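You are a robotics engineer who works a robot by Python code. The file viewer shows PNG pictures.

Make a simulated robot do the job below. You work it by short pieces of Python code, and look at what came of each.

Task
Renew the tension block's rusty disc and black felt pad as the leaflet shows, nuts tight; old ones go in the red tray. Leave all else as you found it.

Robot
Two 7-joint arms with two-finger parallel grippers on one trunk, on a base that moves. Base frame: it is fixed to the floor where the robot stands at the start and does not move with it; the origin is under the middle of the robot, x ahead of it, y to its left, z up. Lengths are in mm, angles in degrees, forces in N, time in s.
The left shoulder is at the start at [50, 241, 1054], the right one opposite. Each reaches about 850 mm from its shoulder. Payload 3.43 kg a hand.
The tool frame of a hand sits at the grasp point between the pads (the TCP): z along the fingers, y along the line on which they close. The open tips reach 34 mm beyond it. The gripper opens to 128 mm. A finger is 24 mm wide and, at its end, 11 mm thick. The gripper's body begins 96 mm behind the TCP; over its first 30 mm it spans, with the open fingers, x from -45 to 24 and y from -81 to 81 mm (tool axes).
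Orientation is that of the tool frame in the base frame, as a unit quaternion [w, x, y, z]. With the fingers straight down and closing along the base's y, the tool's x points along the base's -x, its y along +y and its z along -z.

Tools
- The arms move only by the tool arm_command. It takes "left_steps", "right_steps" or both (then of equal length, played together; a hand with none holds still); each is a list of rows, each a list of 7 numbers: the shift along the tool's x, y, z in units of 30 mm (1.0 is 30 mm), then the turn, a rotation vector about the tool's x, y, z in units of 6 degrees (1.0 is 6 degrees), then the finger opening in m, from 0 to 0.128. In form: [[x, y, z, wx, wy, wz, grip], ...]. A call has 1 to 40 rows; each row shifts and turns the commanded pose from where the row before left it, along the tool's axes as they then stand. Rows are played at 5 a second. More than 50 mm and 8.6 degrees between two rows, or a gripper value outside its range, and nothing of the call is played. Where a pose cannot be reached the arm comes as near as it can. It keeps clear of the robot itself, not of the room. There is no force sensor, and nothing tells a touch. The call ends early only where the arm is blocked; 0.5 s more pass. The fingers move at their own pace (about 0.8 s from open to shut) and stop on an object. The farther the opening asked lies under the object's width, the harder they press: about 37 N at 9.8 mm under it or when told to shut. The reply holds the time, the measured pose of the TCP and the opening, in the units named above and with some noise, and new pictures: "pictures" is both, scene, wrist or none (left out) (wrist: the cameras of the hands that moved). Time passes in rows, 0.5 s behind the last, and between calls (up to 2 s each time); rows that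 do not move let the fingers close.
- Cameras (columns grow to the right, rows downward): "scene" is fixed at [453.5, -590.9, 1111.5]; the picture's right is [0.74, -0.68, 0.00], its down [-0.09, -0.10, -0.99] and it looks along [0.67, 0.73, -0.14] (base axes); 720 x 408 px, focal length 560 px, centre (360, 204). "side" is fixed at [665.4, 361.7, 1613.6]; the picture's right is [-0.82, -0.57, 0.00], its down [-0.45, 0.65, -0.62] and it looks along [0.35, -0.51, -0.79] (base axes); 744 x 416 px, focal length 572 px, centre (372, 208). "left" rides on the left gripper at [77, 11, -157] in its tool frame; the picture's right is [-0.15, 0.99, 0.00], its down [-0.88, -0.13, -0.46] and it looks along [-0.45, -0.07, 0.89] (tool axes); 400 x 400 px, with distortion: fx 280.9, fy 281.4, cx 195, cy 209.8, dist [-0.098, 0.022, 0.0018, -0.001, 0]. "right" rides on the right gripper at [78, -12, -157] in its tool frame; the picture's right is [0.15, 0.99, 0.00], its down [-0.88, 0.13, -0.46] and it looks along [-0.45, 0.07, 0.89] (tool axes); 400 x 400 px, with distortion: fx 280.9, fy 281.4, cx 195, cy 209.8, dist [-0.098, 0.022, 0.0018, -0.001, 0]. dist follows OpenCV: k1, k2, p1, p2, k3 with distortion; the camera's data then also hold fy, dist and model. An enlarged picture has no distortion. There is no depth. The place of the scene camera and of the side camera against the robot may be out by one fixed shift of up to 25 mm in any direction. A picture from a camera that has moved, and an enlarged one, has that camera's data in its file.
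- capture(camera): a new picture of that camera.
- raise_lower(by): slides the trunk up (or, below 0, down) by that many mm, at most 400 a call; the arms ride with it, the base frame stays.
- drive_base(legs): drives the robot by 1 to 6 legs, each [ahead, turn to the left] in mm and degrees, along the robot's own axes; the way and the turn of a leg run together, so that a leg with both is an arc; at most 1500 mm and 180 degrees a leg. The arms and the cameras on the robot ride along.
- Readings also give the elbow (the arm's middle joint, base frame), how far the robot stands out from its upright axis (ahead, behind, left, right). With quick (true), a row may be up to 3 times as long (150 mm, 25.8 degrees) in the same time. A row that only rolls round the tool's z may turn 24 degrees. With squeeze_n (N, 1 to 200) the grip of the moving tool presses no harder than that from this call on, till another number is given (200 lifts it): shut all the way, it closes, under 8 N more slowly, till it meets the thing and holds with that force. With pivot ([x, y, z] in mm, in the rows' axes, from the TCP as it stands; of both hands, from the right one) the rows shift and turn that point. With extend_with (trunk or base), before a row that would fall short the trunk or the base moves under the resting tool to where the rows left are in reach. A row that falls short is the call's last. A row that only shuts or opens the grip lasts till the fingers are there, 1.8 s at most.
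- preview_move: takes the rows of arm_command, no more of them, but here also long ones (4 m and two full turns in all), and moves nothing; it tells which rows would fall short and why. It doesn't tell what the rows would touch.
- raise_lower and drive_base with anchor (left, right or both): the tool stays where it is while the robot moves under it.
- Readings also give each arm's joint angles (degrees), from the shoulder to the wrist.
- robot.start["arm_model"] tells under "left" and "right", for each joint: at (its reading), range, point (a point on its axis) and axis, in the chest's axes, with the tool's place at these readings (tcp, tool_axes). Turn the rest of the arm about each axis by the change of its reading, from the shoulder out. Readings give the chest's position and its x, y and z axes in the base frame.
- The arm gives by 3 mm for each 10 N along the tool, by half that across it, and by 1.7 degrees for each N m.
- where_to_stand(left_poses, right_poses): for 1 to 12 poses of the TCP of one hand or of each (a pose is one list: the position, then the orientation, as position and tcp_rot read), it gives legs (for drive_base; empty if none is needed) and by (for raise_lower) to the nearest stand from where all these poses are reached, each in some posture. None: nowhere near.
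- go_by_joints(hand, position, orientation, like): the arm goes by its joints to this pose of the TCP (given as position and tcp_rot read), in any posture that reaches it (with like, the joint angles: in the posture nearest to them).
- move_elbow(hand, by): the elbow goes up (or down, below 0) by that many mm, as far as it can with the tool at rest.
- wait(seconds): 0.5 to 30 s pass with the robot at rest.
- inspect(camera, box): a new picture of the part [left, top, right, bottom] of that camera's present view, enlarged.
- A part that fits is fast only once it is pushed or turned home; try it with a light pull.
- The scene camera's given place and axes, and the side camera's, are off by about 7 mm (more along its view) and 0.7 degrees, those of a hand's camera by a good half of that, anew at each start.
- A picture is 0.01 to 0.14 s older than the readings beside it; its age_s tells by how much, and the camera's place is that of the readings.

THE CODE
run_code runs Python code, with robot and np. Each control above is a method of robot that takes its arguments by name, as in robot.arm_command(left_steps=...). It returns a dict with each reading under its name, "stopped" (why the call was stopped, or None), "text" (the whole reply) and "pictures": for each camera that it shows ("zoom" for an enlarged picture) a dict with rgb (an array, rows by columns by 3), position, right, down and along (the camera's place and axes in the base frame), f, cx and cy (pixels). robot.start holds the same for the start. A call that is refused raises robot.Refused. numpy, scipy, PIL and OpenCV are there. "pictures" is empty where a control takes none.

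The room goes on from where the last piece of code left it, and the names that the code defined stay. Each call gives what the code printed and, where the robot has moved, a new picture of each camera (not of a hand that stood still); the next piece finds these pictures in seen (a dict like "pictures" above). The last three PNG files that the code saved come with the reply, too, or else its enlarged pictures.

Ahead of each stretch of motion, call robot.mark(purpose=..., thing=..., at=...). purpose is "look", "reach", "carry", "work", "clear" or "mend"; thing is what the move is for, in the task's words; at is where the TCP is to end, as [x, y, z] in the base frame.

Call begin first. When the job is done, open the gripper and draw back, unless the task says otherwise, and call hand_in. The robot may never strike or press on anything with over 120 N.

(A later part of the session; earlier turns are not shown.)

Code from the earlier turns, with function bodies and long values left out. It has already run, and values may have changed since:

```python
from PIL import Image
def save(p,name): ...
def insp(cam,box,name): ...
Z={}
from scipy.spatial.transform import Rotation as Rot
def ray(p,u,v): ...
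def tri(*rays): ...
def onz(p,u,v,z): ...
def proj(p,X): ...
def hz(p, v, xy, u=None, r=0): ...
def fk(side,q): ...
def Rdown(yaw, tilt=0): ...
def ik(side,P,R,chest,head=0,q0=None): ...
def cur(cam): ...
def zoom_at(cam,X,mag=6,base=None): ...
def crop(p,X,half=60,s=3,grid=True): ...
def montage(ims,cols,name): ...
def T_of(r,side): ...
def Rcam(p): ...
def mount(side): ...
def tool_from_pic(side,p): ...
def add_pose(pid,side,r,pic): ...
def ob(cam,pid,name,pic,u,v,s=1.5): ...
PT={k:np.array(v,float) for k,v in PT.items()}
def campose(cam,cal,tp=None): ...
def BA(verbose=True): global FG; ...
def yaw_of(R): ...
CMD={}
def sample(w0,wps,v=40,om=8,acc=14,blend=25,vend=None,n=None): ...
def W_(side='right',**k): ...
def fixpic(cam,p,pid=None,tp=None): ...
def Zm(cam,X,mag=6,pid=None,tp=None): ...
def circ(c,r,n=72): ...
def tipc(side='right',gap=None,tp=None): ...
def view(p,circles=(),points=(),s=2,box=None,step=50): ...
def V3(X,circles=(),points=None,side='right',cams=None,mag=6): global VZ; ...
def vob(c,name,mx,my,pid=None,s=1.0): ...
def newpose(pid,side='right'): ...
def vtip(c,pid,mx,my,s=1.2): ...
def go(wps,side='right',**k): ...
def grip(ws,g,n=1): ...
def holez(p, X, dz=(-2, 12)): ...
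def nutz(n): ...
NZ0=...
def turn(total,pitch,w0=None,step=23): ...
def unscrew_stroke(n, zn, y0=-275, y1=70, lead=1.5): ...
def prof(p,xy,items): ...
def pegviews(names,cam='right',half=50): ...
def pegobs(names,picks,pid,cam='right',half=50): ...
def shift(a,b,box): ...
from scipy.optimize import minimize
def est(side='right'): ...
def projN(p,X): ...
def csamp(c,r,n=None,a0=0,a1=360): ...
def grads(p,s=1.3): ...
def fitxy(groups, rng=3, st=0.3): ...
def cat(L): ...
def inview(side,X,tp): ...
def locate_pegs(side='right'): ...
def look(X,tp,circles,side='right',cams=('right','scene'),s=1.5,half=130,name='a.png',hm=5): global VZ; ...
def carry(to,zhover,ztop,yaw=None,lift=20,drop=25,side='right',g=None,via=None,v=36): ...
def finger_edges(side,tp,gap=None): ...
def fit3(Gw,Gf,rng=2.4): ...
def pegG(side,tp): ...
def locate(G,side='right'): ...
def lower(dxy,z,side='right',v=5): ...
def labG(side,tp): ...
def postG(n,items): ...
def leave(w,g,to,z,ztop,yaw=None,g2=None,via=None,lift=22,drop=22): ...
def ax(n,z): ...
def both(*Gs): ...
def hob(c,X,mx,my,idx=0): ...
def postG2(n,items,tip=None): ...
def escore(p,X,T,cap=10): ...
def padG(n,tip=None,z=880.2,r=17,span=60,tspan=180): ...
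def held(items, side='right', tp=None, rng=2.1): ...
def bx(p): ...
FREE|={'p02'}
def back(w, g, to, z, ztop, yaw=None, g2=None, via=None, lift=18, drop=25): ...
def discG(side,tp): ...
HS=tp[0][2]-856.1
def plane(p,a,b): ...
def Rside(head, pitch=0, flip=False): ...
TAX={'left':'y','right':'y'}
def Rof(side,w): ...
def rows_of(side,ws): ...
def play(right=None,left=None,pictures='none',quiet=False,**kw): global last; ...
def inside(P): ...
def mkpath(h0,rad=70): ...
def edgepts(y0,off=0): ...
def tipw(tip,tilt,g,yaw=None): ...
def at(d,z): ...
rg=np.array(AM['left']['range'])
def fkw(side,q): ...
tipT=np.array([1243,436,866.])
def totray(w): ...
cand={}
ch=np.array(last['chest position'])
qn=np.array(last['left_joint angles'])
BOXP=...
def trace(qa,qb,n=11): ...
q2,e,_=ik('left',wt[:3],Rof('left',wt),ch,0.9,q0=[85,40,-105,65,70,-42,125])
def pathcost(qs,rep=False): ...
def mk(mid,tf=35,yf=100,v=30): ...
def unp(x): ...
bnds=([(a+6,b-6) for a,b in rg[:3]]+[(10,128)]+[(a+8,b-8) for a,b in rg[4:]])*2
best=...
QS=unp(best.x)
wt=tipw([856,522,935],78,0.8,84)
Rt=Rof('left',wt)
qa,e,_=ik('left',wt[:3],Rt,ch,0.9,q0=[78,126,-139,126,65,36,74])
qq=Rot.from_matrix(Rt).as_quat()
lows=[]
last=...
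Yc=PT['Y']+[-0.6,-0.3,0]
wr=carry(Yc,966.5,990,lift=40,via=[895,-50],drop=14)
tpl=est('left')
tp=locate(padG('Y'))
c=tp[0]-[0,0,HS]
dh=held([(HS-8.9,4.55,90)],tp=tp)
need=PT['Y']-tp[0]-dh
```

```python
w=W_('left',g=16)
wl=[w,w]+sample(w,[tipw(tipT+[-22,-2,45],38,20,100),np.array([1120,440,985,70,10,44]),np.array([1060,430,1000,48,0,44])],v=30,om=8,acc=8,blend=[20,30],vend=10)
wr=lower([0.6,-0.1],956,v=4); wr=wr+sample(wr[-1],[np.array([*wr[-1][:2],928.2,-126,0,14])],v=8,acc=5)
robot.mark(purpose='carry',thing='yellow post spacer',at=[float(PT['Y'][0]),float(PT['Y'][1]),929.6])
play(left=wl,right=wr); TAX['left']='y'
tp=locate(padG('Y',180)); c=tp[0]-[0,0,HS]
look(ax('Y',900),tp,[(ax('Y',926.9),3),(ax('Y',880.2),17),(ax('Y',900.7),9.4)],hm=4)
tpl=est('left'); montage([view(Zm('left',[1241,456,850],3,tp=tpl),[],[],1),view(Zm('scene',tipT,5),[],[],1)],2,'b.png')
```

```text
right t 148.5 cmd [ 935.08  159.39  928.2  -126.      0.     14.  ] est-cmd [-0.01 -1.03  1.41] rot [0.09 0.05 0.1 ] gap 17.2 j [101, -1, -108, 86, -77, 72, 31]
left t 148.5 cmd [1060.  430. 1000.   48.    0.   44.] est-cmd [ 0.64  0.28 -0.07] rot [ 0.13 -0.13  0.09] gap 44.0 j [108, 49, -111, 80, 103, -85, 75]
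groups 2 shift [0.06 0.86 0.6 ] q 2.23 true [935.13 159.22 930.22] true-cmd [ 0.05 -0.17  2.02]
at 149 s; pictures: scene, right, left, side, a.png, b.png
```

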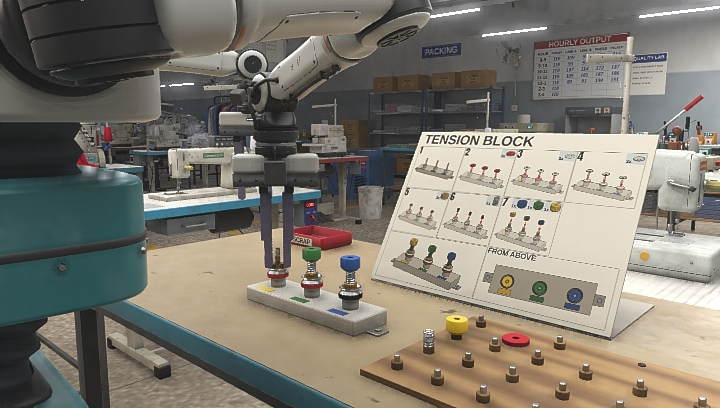

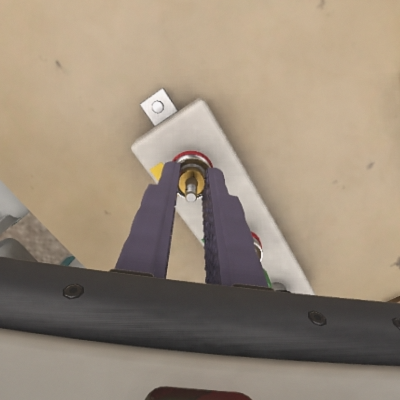

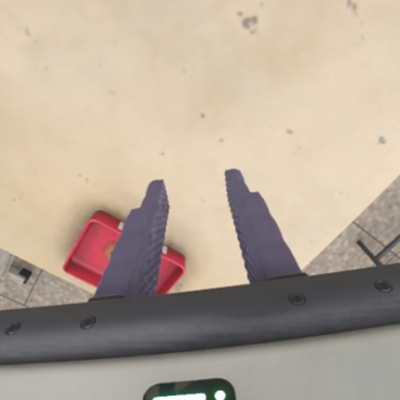

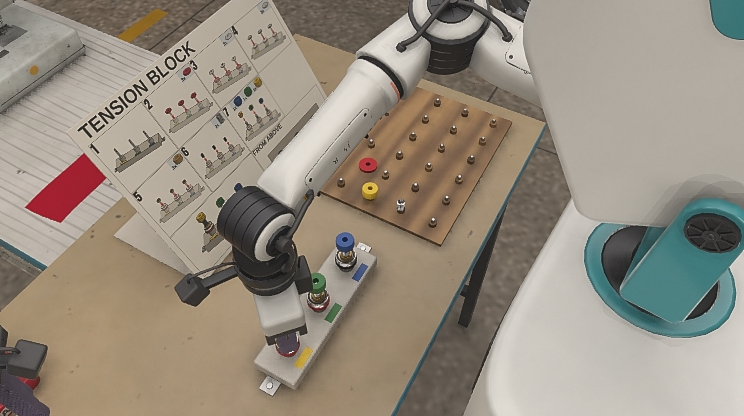

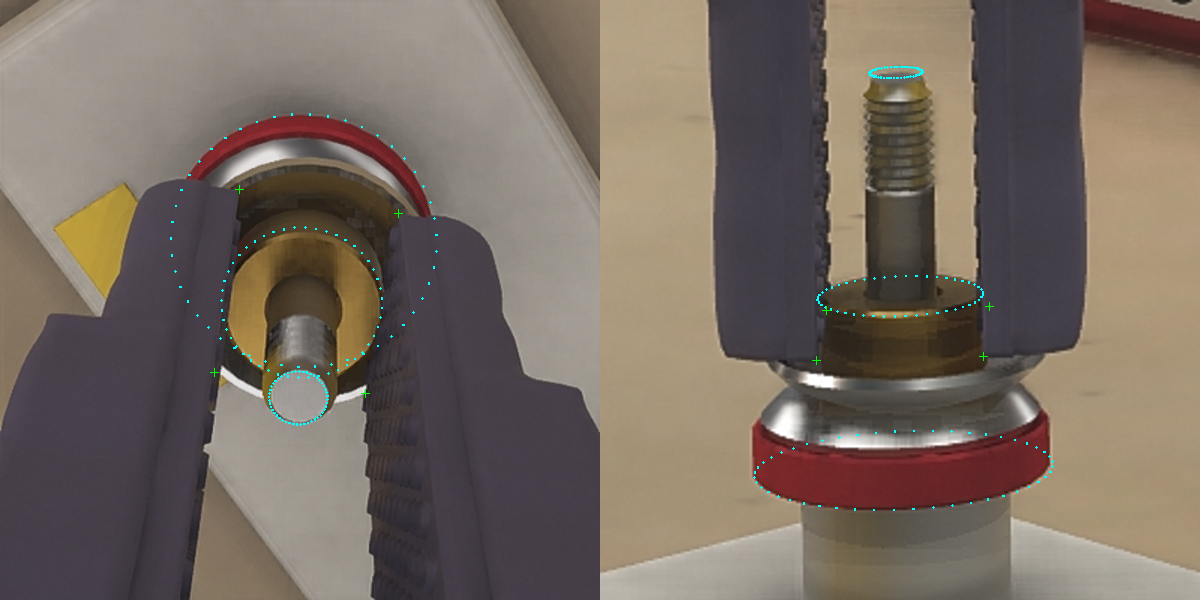

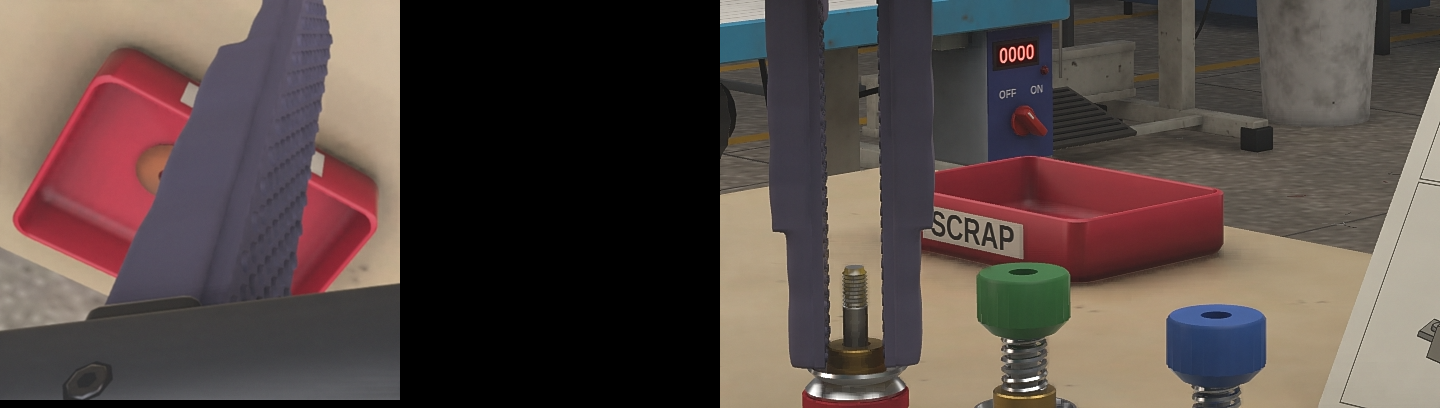

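```python
FREE|={'p00'}
pg=PT['p10']
robot.mark(purpose='reach',thing='yellow post spring',at=[float(pg[0]),float(pg[1]),898])
play(right=back(CMD['right']['w'],27,pg+[-0.3,0.3,0],896.5,986,g2=27,via=[940,-65]))
tp=locate(pegG); c=np.array([*tp[0][:2],856.1])
look(pg,tp,[(pg,2.5),(c+[0,0,18],6.9),(c,6.9)])
```

```text
right t 152.7 cmd [ 943.2  -150.25  896.5  -126.      0.     27.  ] est-cmd [-0.04 -0.67  1.32] rot [0.02 0.11 0.23] gap 27.0 j [102, 52, -119, 114, -91, 70, 7]
groups 2 shift [-0.27  0.7   0.98] q 2.76 true [ 942.89 -150.22  898.8 ] true-cmd [-0.32  0.03  2.3 ]
at 153 s; pictures: scene, right, side, a.png
```

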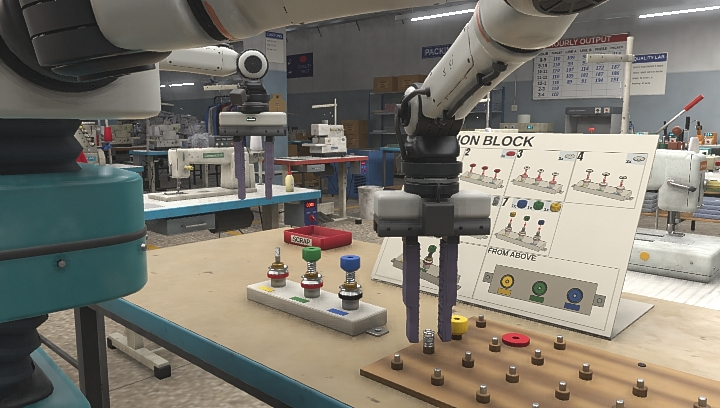

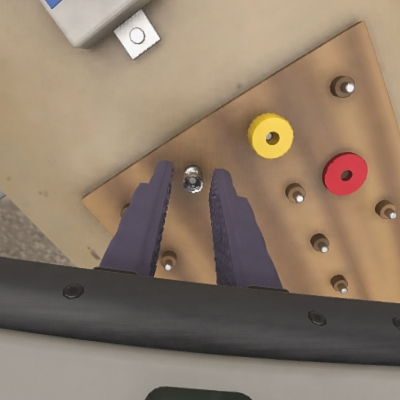

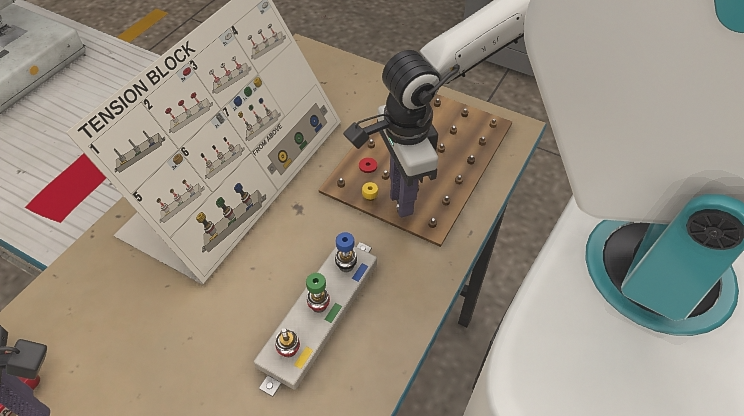

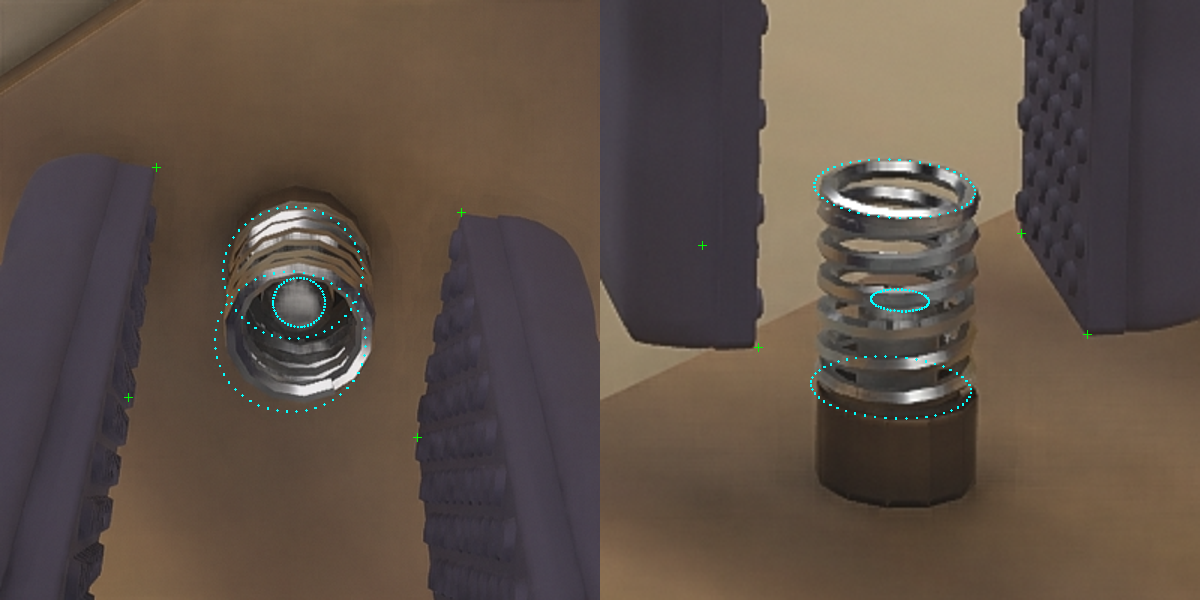

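```python
HP_=tp[0][2]-856.1
play(right=[W_(g=10)],quiet=True); print(last['right_finger_gap'])
robot.mark(purpose='carry',thing='yellow post spring',at=[float(PT['Y'][0]),float(PT['Y'][1]),943.4])
play(right=carry(PT['Y']+[-0.9,-1.1,0],971,996,lift=40,via=[935,-55],drop=14))
tp=locate(padG('Y')); c=tp[0]-[0,0,HP_]
dh=held([(HP_-17.6,6.7,70),(HP_-17.6,5.2,70)],tp=tp); need=PT['Y']-tp[0]-dh; print('need',need)
look(ax('Y',928),tp,[(ax('Y',926.9),3),(ax('Y',880.2),17),(c+dh,6.8),(c+dh+[0,0,17.6],6.8)],hm=4)
```

```text
13.3
right t 156.8 cmd [ 934.18  158.69  971.   -126.      0.     10.  ] est-cmd [0.11 0.3  1.67] rot [ 0.05 -0.01  0.17] gap 13.3 j [105, -1, -106, 87, -74, 76, 30]
groups 1 shift [0.79 0.83 0.17] q 2.4 true [935.08 159.82 972.84] true-cmd [0.9  1.13 1.84]
held offset [0.29 0.41 0.  ] tool [ 0.5 -0.   0. ] q 1.44
need [ -0.29  -0.44 -35.86]
at 157 s; pictures: scene, right, side, a.png
```

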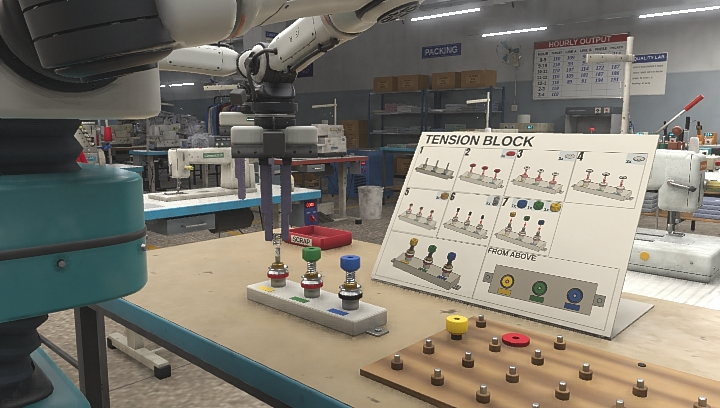

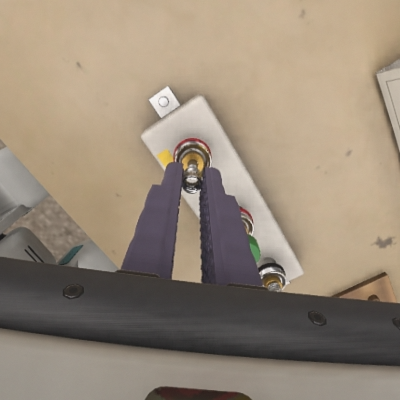

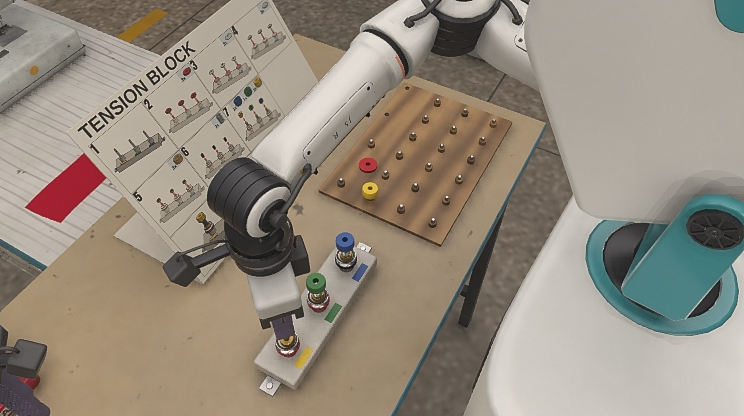

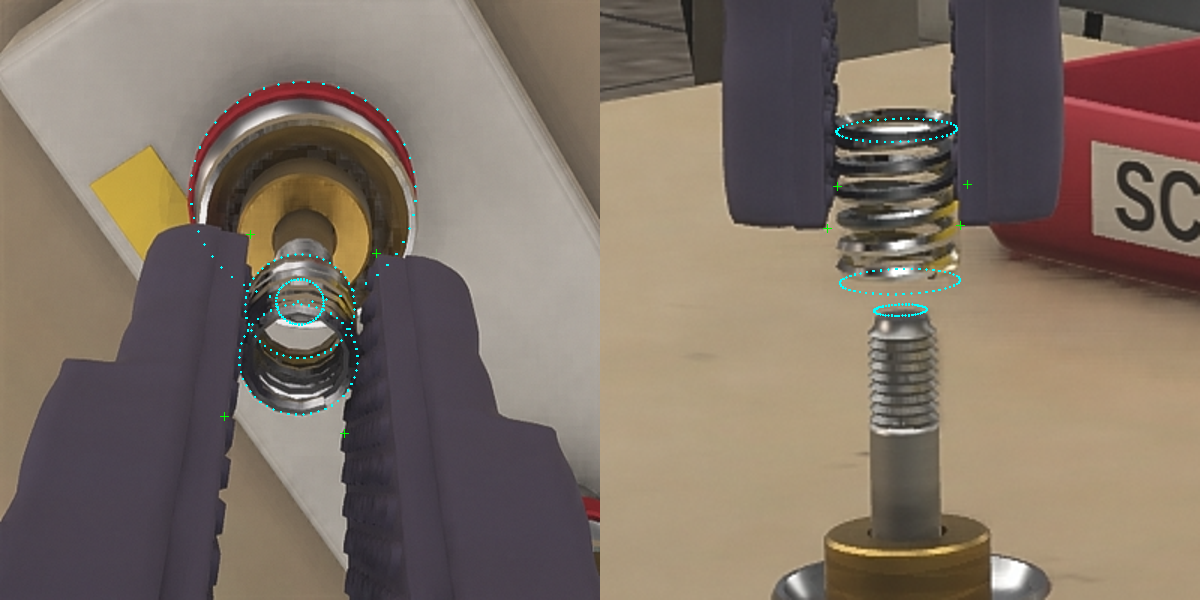

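```python
wr=lower([-0.3,-0.5],960,v=5); wr=wr[:-1]+sample(wr[-2],[np.array([*wr[-1][:2],941,-126,0,10])],v=8,acc=5)
play(right=wr)
tp=est(); look(ax('Y',910),tp,[(ax('Y',926.9),3),(ax('Y',918.9),6.8)],cams=('scene',),name='b.png')
if tp[0][2]-941<3:
    FREE|={'p10'}
    pg=PT['p20']
    robot.mark(purpose='reach',thing='yellow nut',at=[float(pg[0]),float(pg[1]),895])
    play(right=back(CMD['right']['w'],27,pg+[0.1,0.5,0],894,986,yaw=-35,g2=42,via=[990,-65]))
    tp=locate(pegG); c=np.array([*tp[0][:2],874.1])
    look(pg+[0,0,8],tp,[(c,4.4),(c,13)],cams=('right','side'))
    dh=held([(tp[0][2]-874.1,4.4,90)],tp=tp)
```

```text
right t 158.8 cmd [ 933.88  158.19  941.   -126.      0.     10.  ] est-cmd [ 0.47 -0.93  1.56] rot [0.01 0.05 0.07] gap 13.3 j [102, -1, -108, 87, -76, 73, 31]
right t 163.4 cmd [1003.12 -144.65  894.    -35.      0.     42.  ] est-cmd [0.14 0.11 2.77] rot [-0.1   0.1   0.18] gap 41.4 j [96, 46, -110, 100, -89, 74, -92]
groups 2 shift [-0.76  1.04  0.61] q 2.33 true [1002.5  -143.5   897.38] true-cmd [-0.63  1.15  3.38]
held offset [ 1.42 -1.03  0.  ] tool [-1.75 -0.04 -0.  ] q 5.46
at 163 s; pictures: scene, right, side, b.png, a.png
```

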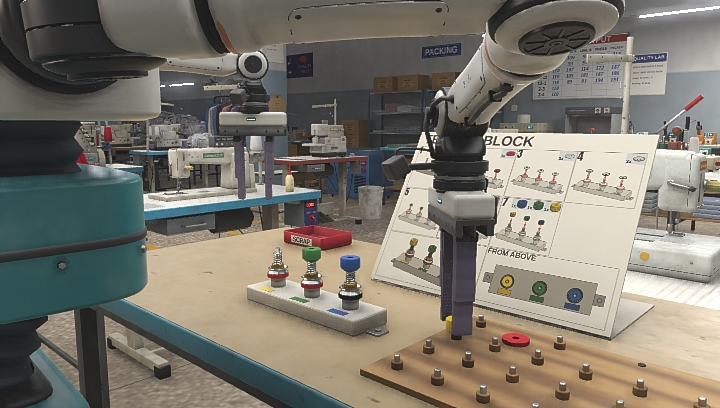

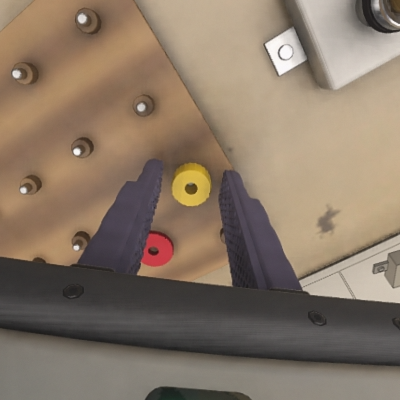

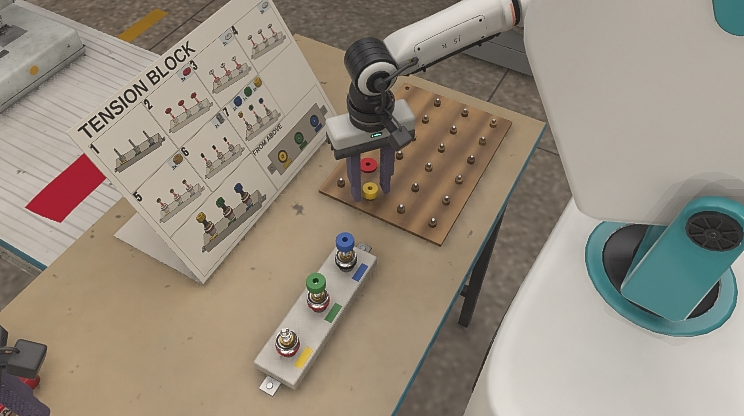

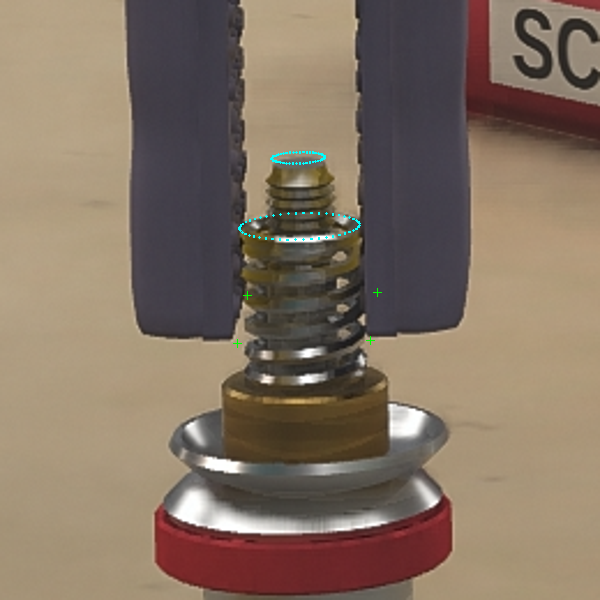

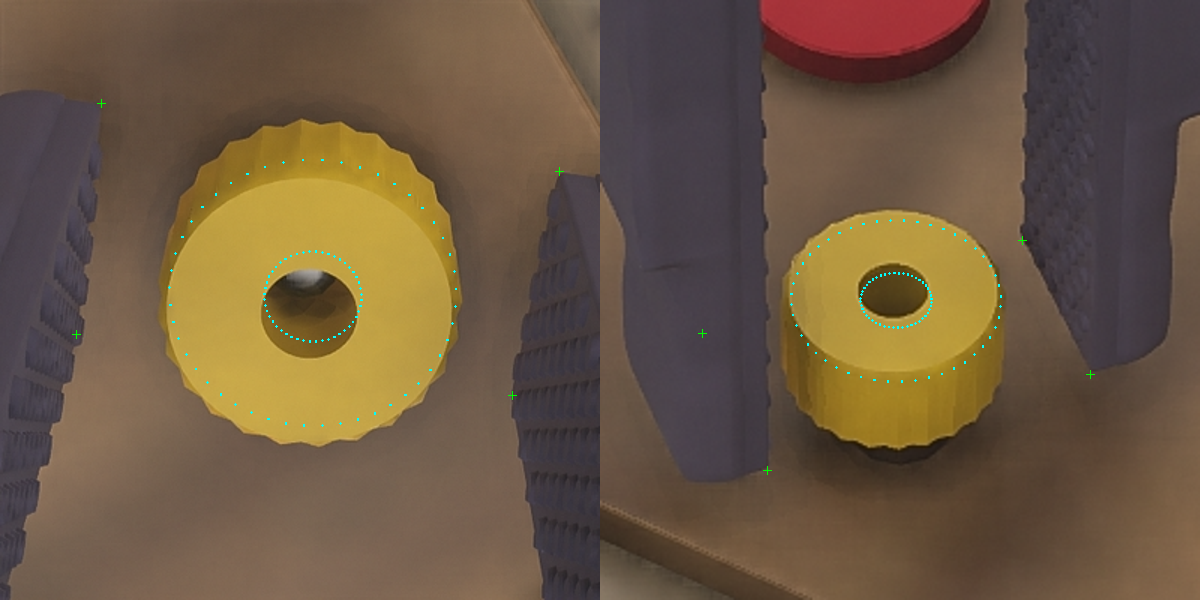

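```python
w=W_(dx=1.2,dy=-0.9,dz=-2,g=36)
play(right=[w,w]+[np.array([*w[:5],15])])
tp=locate(pegG); HN=tp[0][2]-874.1; dh=held([(HN,4.4,90)],tp=tp); print('HN',HN); dtool=tp[1].T@dh
Yc=PT['Y']-Rdown(68)@dtool+[-0.3,-0.4,0]
robot.mark(purpose='carry',thing='yellow nut',at=[float(PT['Y'][0]),float(PT['Y'][1]),964])
w=CMD['right']['w']
ws=sample(w,[[w[0],w[1],960,-35,0,15],[990,-65,998,-15,0,15],[Yc[0],Yc[1],998,68,0,15],[Yc[0],Yc[1],926.9+18+HN+2,68,0,15]],v=36,om=8.2,acc=10,blend=[35,40,16],vend=6)
play(right=ws)
tp=locate(padG('Y')); c=tp[0]-[0,0,HN]
dh=held([(HN,4.4,90)],tp=tp); need=PT['Y']-tp[0]-dh; print('need',need)
look(ax('Y',932),tp,[(ax('Y',926.9),3),(ax('Y',880.2),17),(c+dh,4.4),(c+dh-[0,0,18],10)],hm=4)
```

```text
right t 164.5 cmd [1004.32 -145.55  892.    -35.      0.     15.  ] est-cmd [ 0.03 -0.1   2.26] rot [-0.21  0.18  0.16] gap 26.8 j [95, 46, -110, 99, -89, 74, -92]
groups 2 shift [-0.35  1.07 -0.17] q 2.11 true [1004.   -144.58  894.09] true-cmd [-0.32  0.97  2.09]
held offset [-0.05  0.08  0.  ] tool [ 0.08  0.03 -0.  ] q 4.87
HN 19.99032592201388
right t 168.8 cmd [934.84 159.45 966.89  68.     0.    15.  ] est-cmd [ 0.32 -0.84  1.44] rot [ 0.18  0.26 -0.12] gap 26.7 j [97, 1, -98, 87, -82, 83, -162]
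groups 1 shift [-0.76  0.62  0.16] q 2.62 true [934.41 159.23 968.49] true-cmd [-0.43 -0.22  1.6 ]
held offset [-0.07 -0.08  0.  ] tool [0.1  0.03 0.  ] q 4.77
need [  0.74   0.64 -31.52]
at 169 s; pictures: scene, right, side, a.png
```

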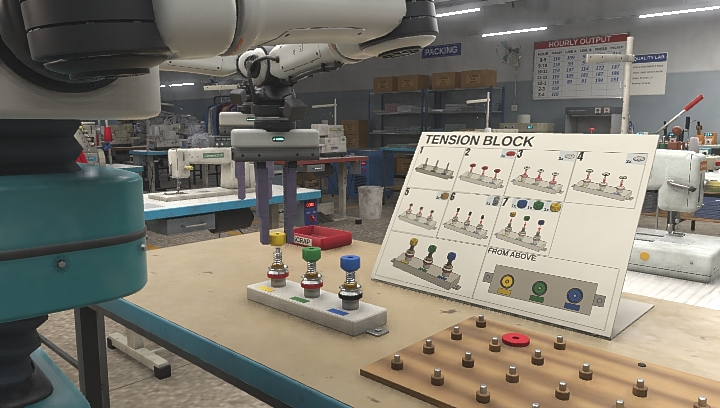

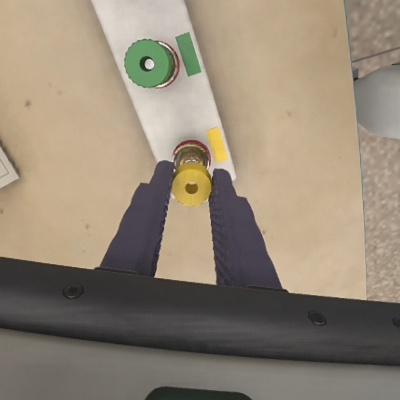

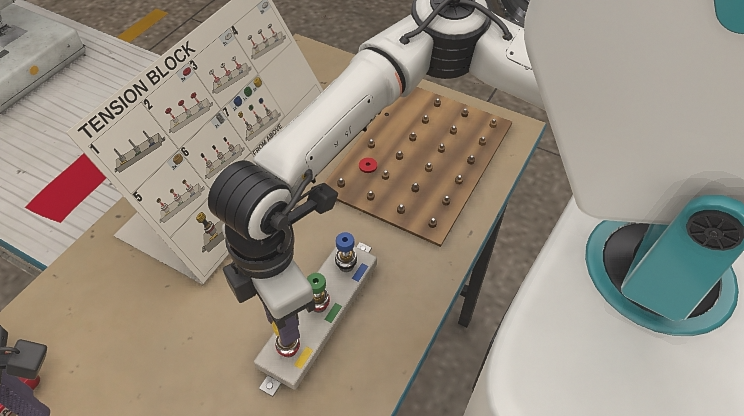

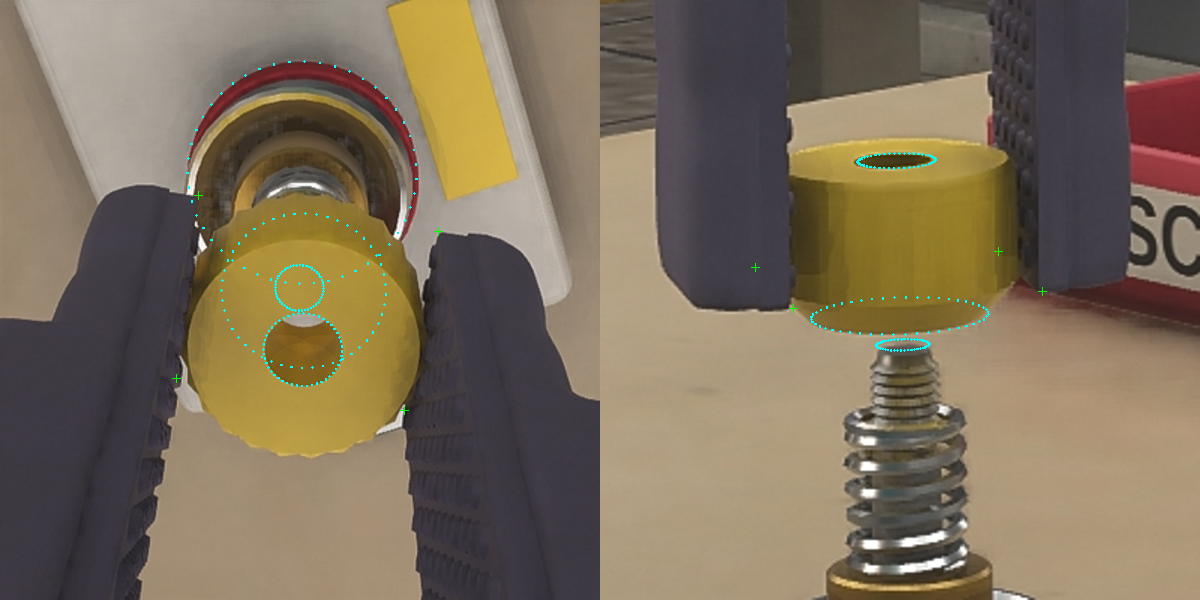

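```python
play(right=lower([0.5,0.4],959.5,v=3))
zn=nutz('Y'); print('nut above tight',zn-NZ0['Y'])
if zn-NZ0['Y']<6.6:
    robot.mark(purpose='work',thing='yellow nut',at=[float(PT['Y'][0]),float(PT['Y'][1]),957.5])
    ws=turn(-343,1.25)
    w0=CMD['right']['w']
    for i,b in enumerate(ws): b[:2]+=(np.array([934.9,159.4])-w0[:2])*min(1,(i+1)/8)
    play(right=ws); z=nutz('Y'); print('nut above tight',z-NZ0['Y'],'sank',zn-z); zn=z
tp=est(); look(ax('Y',925),tp,[(PT['Y'],4.4)],hm=4)
```

```text
right t 169.8 cmd [935.34 159.85 959.5   68.     0.    15.  ] est-cmd [ 0.1  -0.47  2.87] rot [0.08 0.17 0.01] gap 26.7 j [96, 1, -98, 86, -83, 82, -162]
nut above tight 5.129406187342511
right t 173.6 cmd [ 934.9   159.4   958.31 -275.      0.     15.  ] est-cmd [0.74 0.64 2.33] rot [ 0.13  0.04 -0.28] gap 26.7 j [118, -8, -123, 87, -54, 60, 172]
nut above tight 3.929971814336568 sank 1.1994343730059427
at 174 s; pictures: scene, right, side, a.png
```

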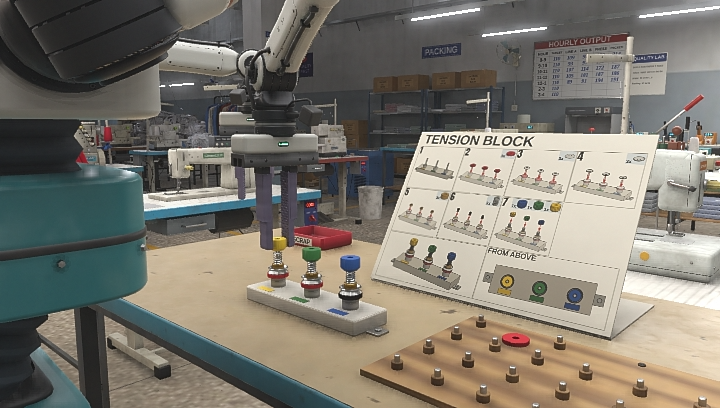

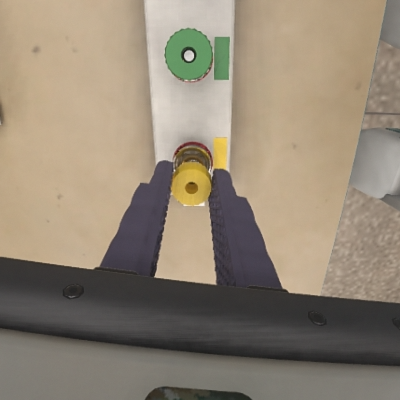

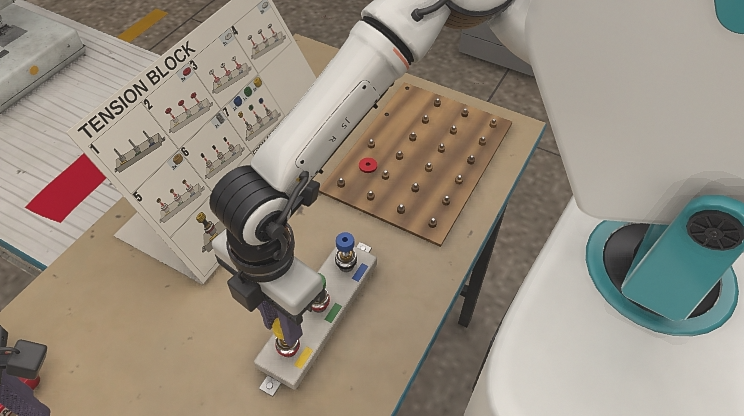

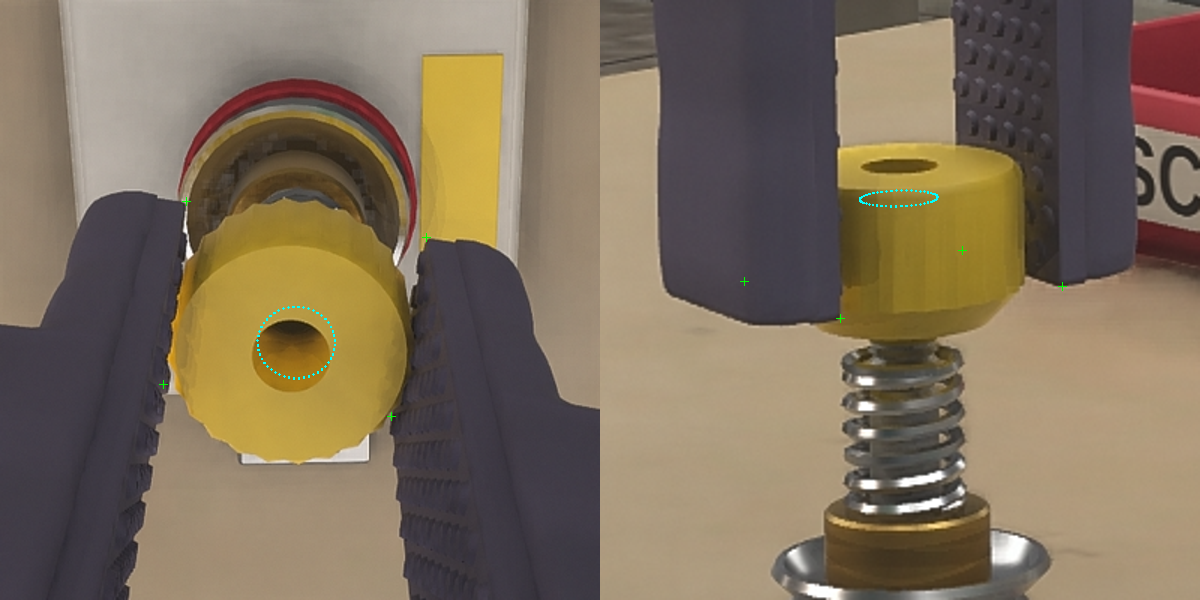

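```python
def screw_stroke(n,zn,total=340,y0=68,step=23,xy=None):
    w=W_(g=37); ws=[w]
    back_=turn(y0-w[3],0,w); zt=zn+20.0
    for i,b in enumerate(back_): b[2]=w[2]+(zt-w[2])*(i+1)/len(back_)
    ws=grip(ws+back_,15)
    fw=turn(-total,1.25,ws[-1],step)
    if len(ws+fw)<=40: play(right=ws+fw)
    else: play(right=ws,quiet=True); play(right=fw)
    z=nutz(n); print('nut above tight',round(z-NZ0[n],2),'sank',round(zn-z,2),'thread alone',round(total/360*1.25,2)); return z
for k in range(3):
    z=screw_stroke('Y',zn); ok=abs(zn-z-1.18)<0.15; zn=z
    if not ok: break
tp=est(); look(ax('Y',925),tp,[(PT['Y'],4.4)],hm=4)
```

```text
right t 182.2 cmd [ 934.9   159.4   959.51 -272.      0.     15.  ] est-cmd [ 0.45 -0.99  0.09] rot [-0.05 -0.22  0.03] gap 26.1 j [118, -7, -123, 87, -55, 60, 169]
nut above tight 2.76 sank 1.17 thread alone 1.18
right t 190.6 cmd [ 934.9   159.4   958.34 -272.      0.     15.  ] est-cmd [-0.08 -0.74 -0.31] rot [ 0.11 -0.06 -0.33] gap 26.7 j [117, -7, -122, 87, -57, 61, 170]
nut above tight 1.57 sank 1.19 thread alone 1.18
right t 199.2 cmd [ 934.9   159.4   957.15 -272.      0.     15.  ] est-cmd [-0.15  0.35 -0.37] rot [-0.02 -0.1   0.08] gap 26.7 j [116, -7, -121, 87, -58, 61, 170]
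nut above tight 0.4 sank 1.17 thread alone 1.18
at 199 s; pictures: scene, right, side, a.png
```

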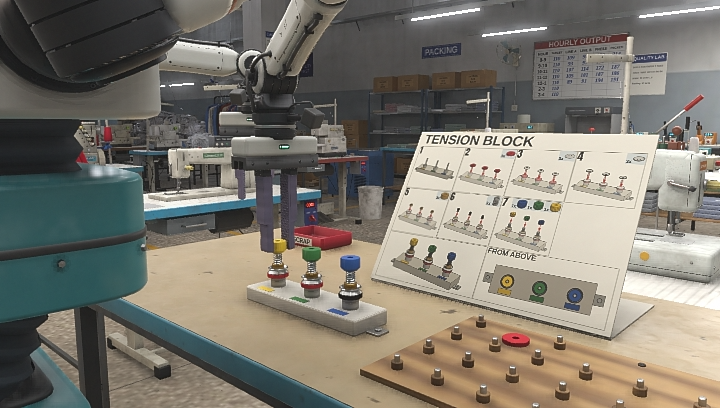

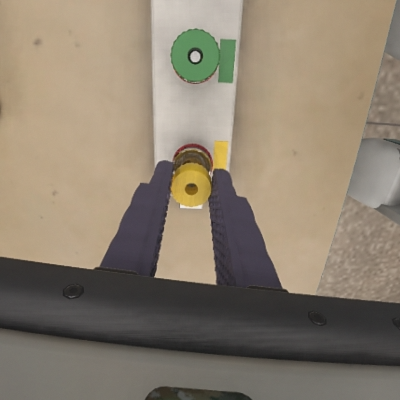

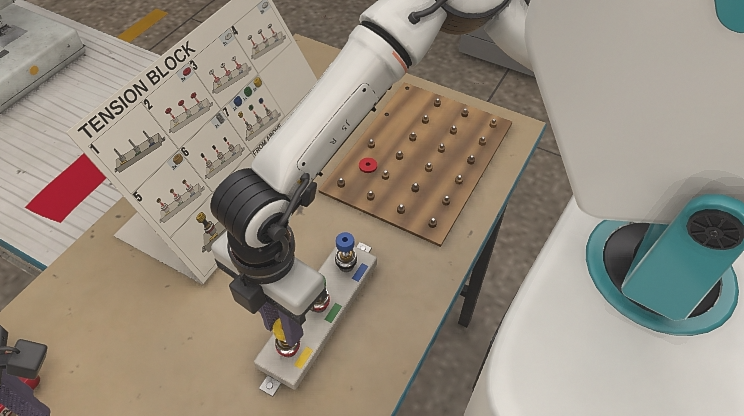

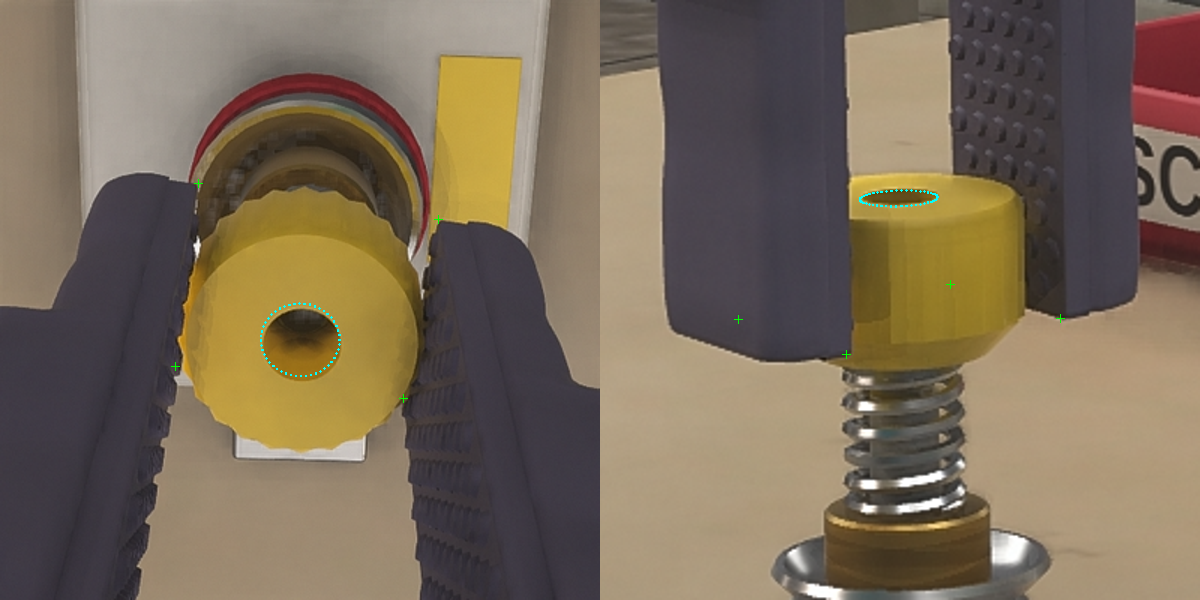

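```python
def knurl(side='right'):
    # phase of the nut's ribs against the hand, and a picture
    tp=est(side); c=tp[0]+tp[1]@[0,0,20]; return Zm(side,c,6,tp=(CMD[side]['w'][:3],CMD[side]['R']))
w=W_(g=37); bk=turn(-10-w[3],0,w)
for b in bk: b[2]=zn+20.0
play(right=grip([w]+bk,15),quiet=True)
K0=robot.inspect(camera='right',box=[158,150,225,217])['pictures']['zoom']
play(right=turn(-125,1.25,step=16))
z=nutz('Y'); print('above tight',z-NZ0['Y'],'sank',zn-z,'thread alone',125/360*1.25); zn=z
K1=robot.inspect(camera='right',box=[158,150,225,217])['pictures']['zoom']
montage([Image.fromarray(K0['rgb']),Image.fromarray(K1['rgb'])],2,'a.png')
```

```text
right t 206.0 cmd [ 934.9   159.4   956.72 -135.      0.     15.  ] est-cmd [-0.12 -1.07 -0.7 ] rot [-0.23  0.1   0.82] gap 26.0 j [104, -1, -108, 87, -74, 74, 38]
above tight 0.0777706546242598 sank 0.31987569658724624 thread alone 0.4340277777777778
at 206 s; pictures: scene, right, side, a.png
```

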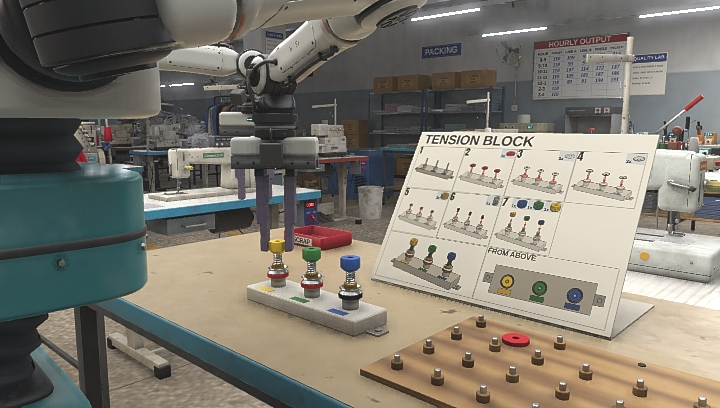

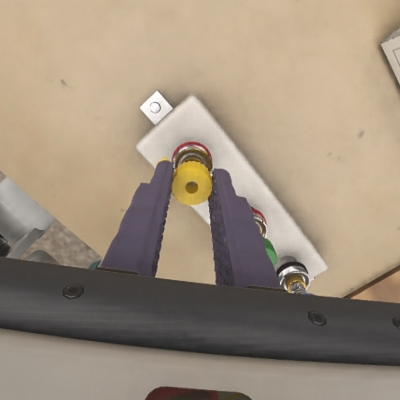

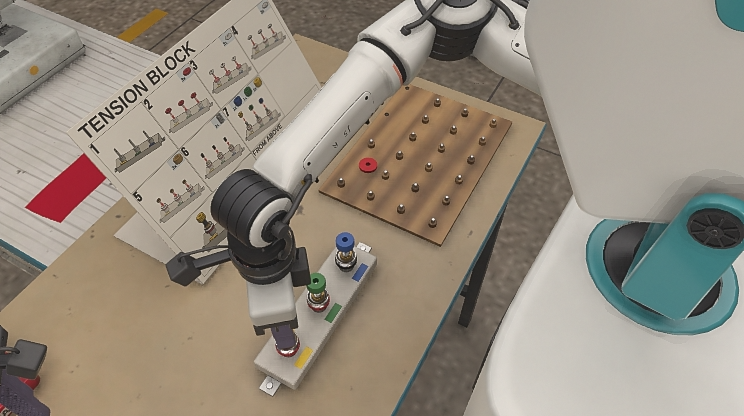

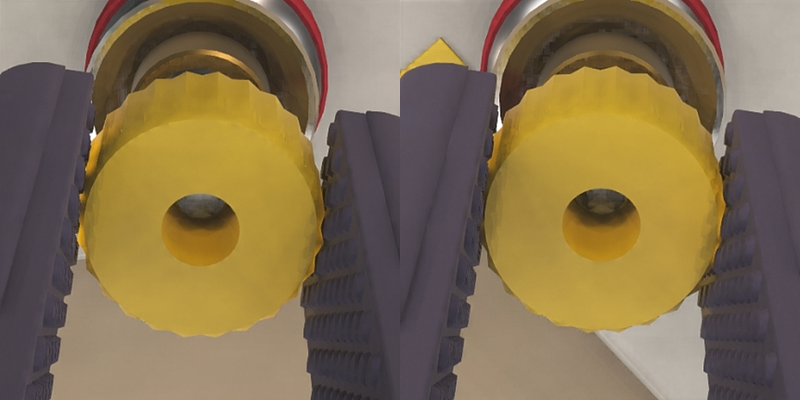

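```python
play(right=turn(-30,0,step=6))
z=nutz('Y'); print('above tight',z-NZ0['Y'],'sank',zn-z, 'G',nutz('G')-NZ0['G'],'B',nutz('B')-NZ0['B']); zn=z
pz=Zm('scene',ax('Y',905),6); p0=fixpic('scene',Z['y'])
montage([crop(p0,ax('Y',908),150,2,False).resize((600,600)),crop(pz,ax('Y',908),137,2,False).resize((600,600))],2,'a.png')
```

```text
right t 207.7 cmd [ 934.9   159.4   956.72 -165.      0.     15.  ] est-cmd [ 0.95  0.1  -0.19] rot [0.   0.21 0.83] gap 26.8 j [106, -2, -110, 86, -72, 72, 68]
above tight 0.05929010586248751 sank 0.018480548761772297 G 0.06737738921503933 B 0.002815726185190215
at 208 s; pictures: scene, right, side, a.png
```

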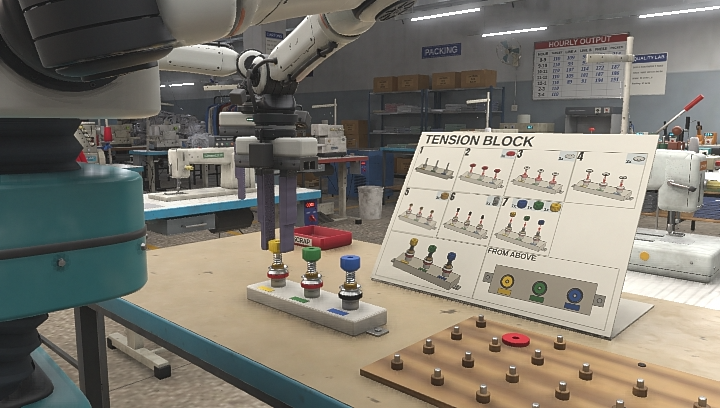

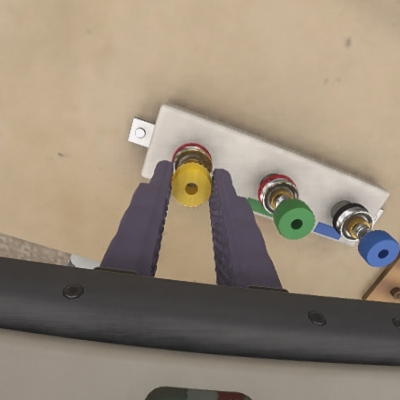

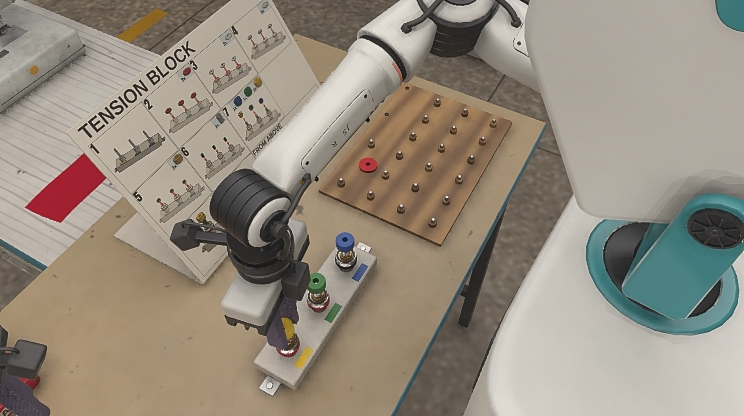

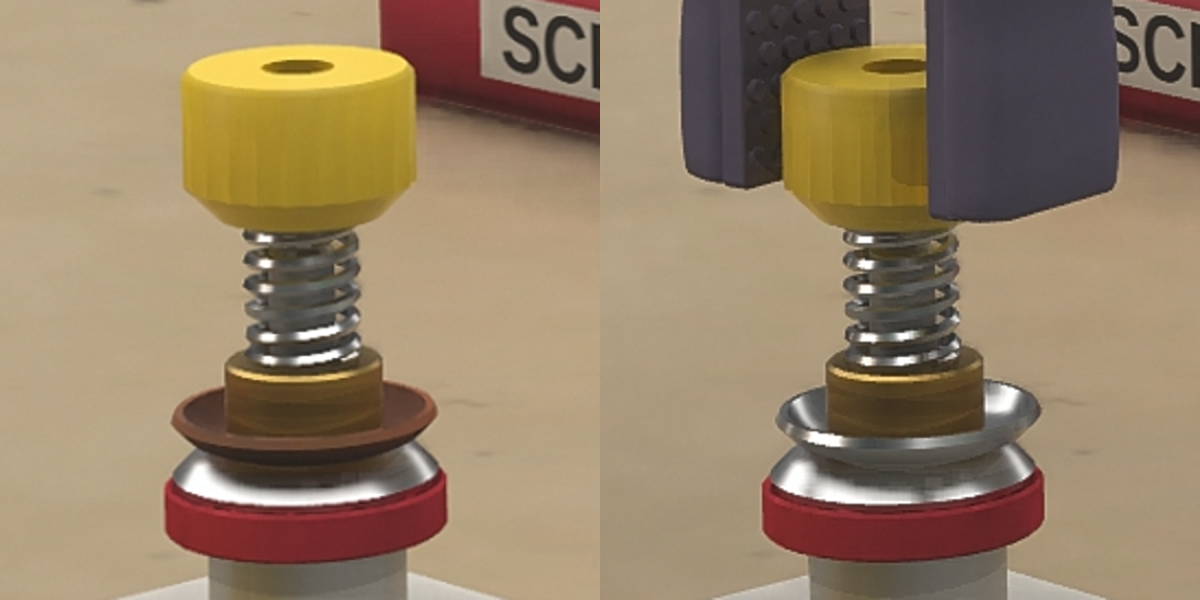

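```python
Bc=PT['B']+[0,0,0]
w=W_(g=40)
ws=[w]+sample(w,[W_(g=40,z=986,dyaw=-10),[Bc[0],Bc[1],986,-272,0,42],[Bc[0],Bc[1],956.5,-280,0,42]],v=30,om=8.3,acc=10,blend=14,vend=6)
print(len(ws),robot.preview_move(right_steps=rows_of('right',ws+turn(336,0,ws[-1])))['text'][:200])
robot.mark(purpose='reach',thing='blue nut',at=[float(Bc[0]),float(Bc[1]),957.5])
play(right=ws)
def nutG(n):
    def G(side,tp):
        p=Zm(side,PT[n],5,tp=tp); return [(p,*csamp(PT[n],4.4,80))]
    return G
tp=locate(nutG('B')); print('need',PT['B']-tp[0])
look(ax('B',928),tp,[(PT['B'],4.4),(PT['B'],13),(ax('B',880.2),17)],hm=4)
```

```text
19 every row is in reach
right t 212.5 cmd [ 949.59    0.29  956.5  -280.      0.     42.  ] est-cmd [-0.12 -0.7  -0.09] rot [-0.12  0.27  0.18] gap 41.8 j [121, 19, -129, 106, -66, 58, 171]
groups 1 shift [ 0.13  0.43 -0.  ] q 3.7 true [949.6    0.02 956.41] true-cmd [ 0.01 -0.27 -0.09]
need [ -0.01   0.27 -19.51]
at 212 s; pictures: scene, right, side, a.png
```

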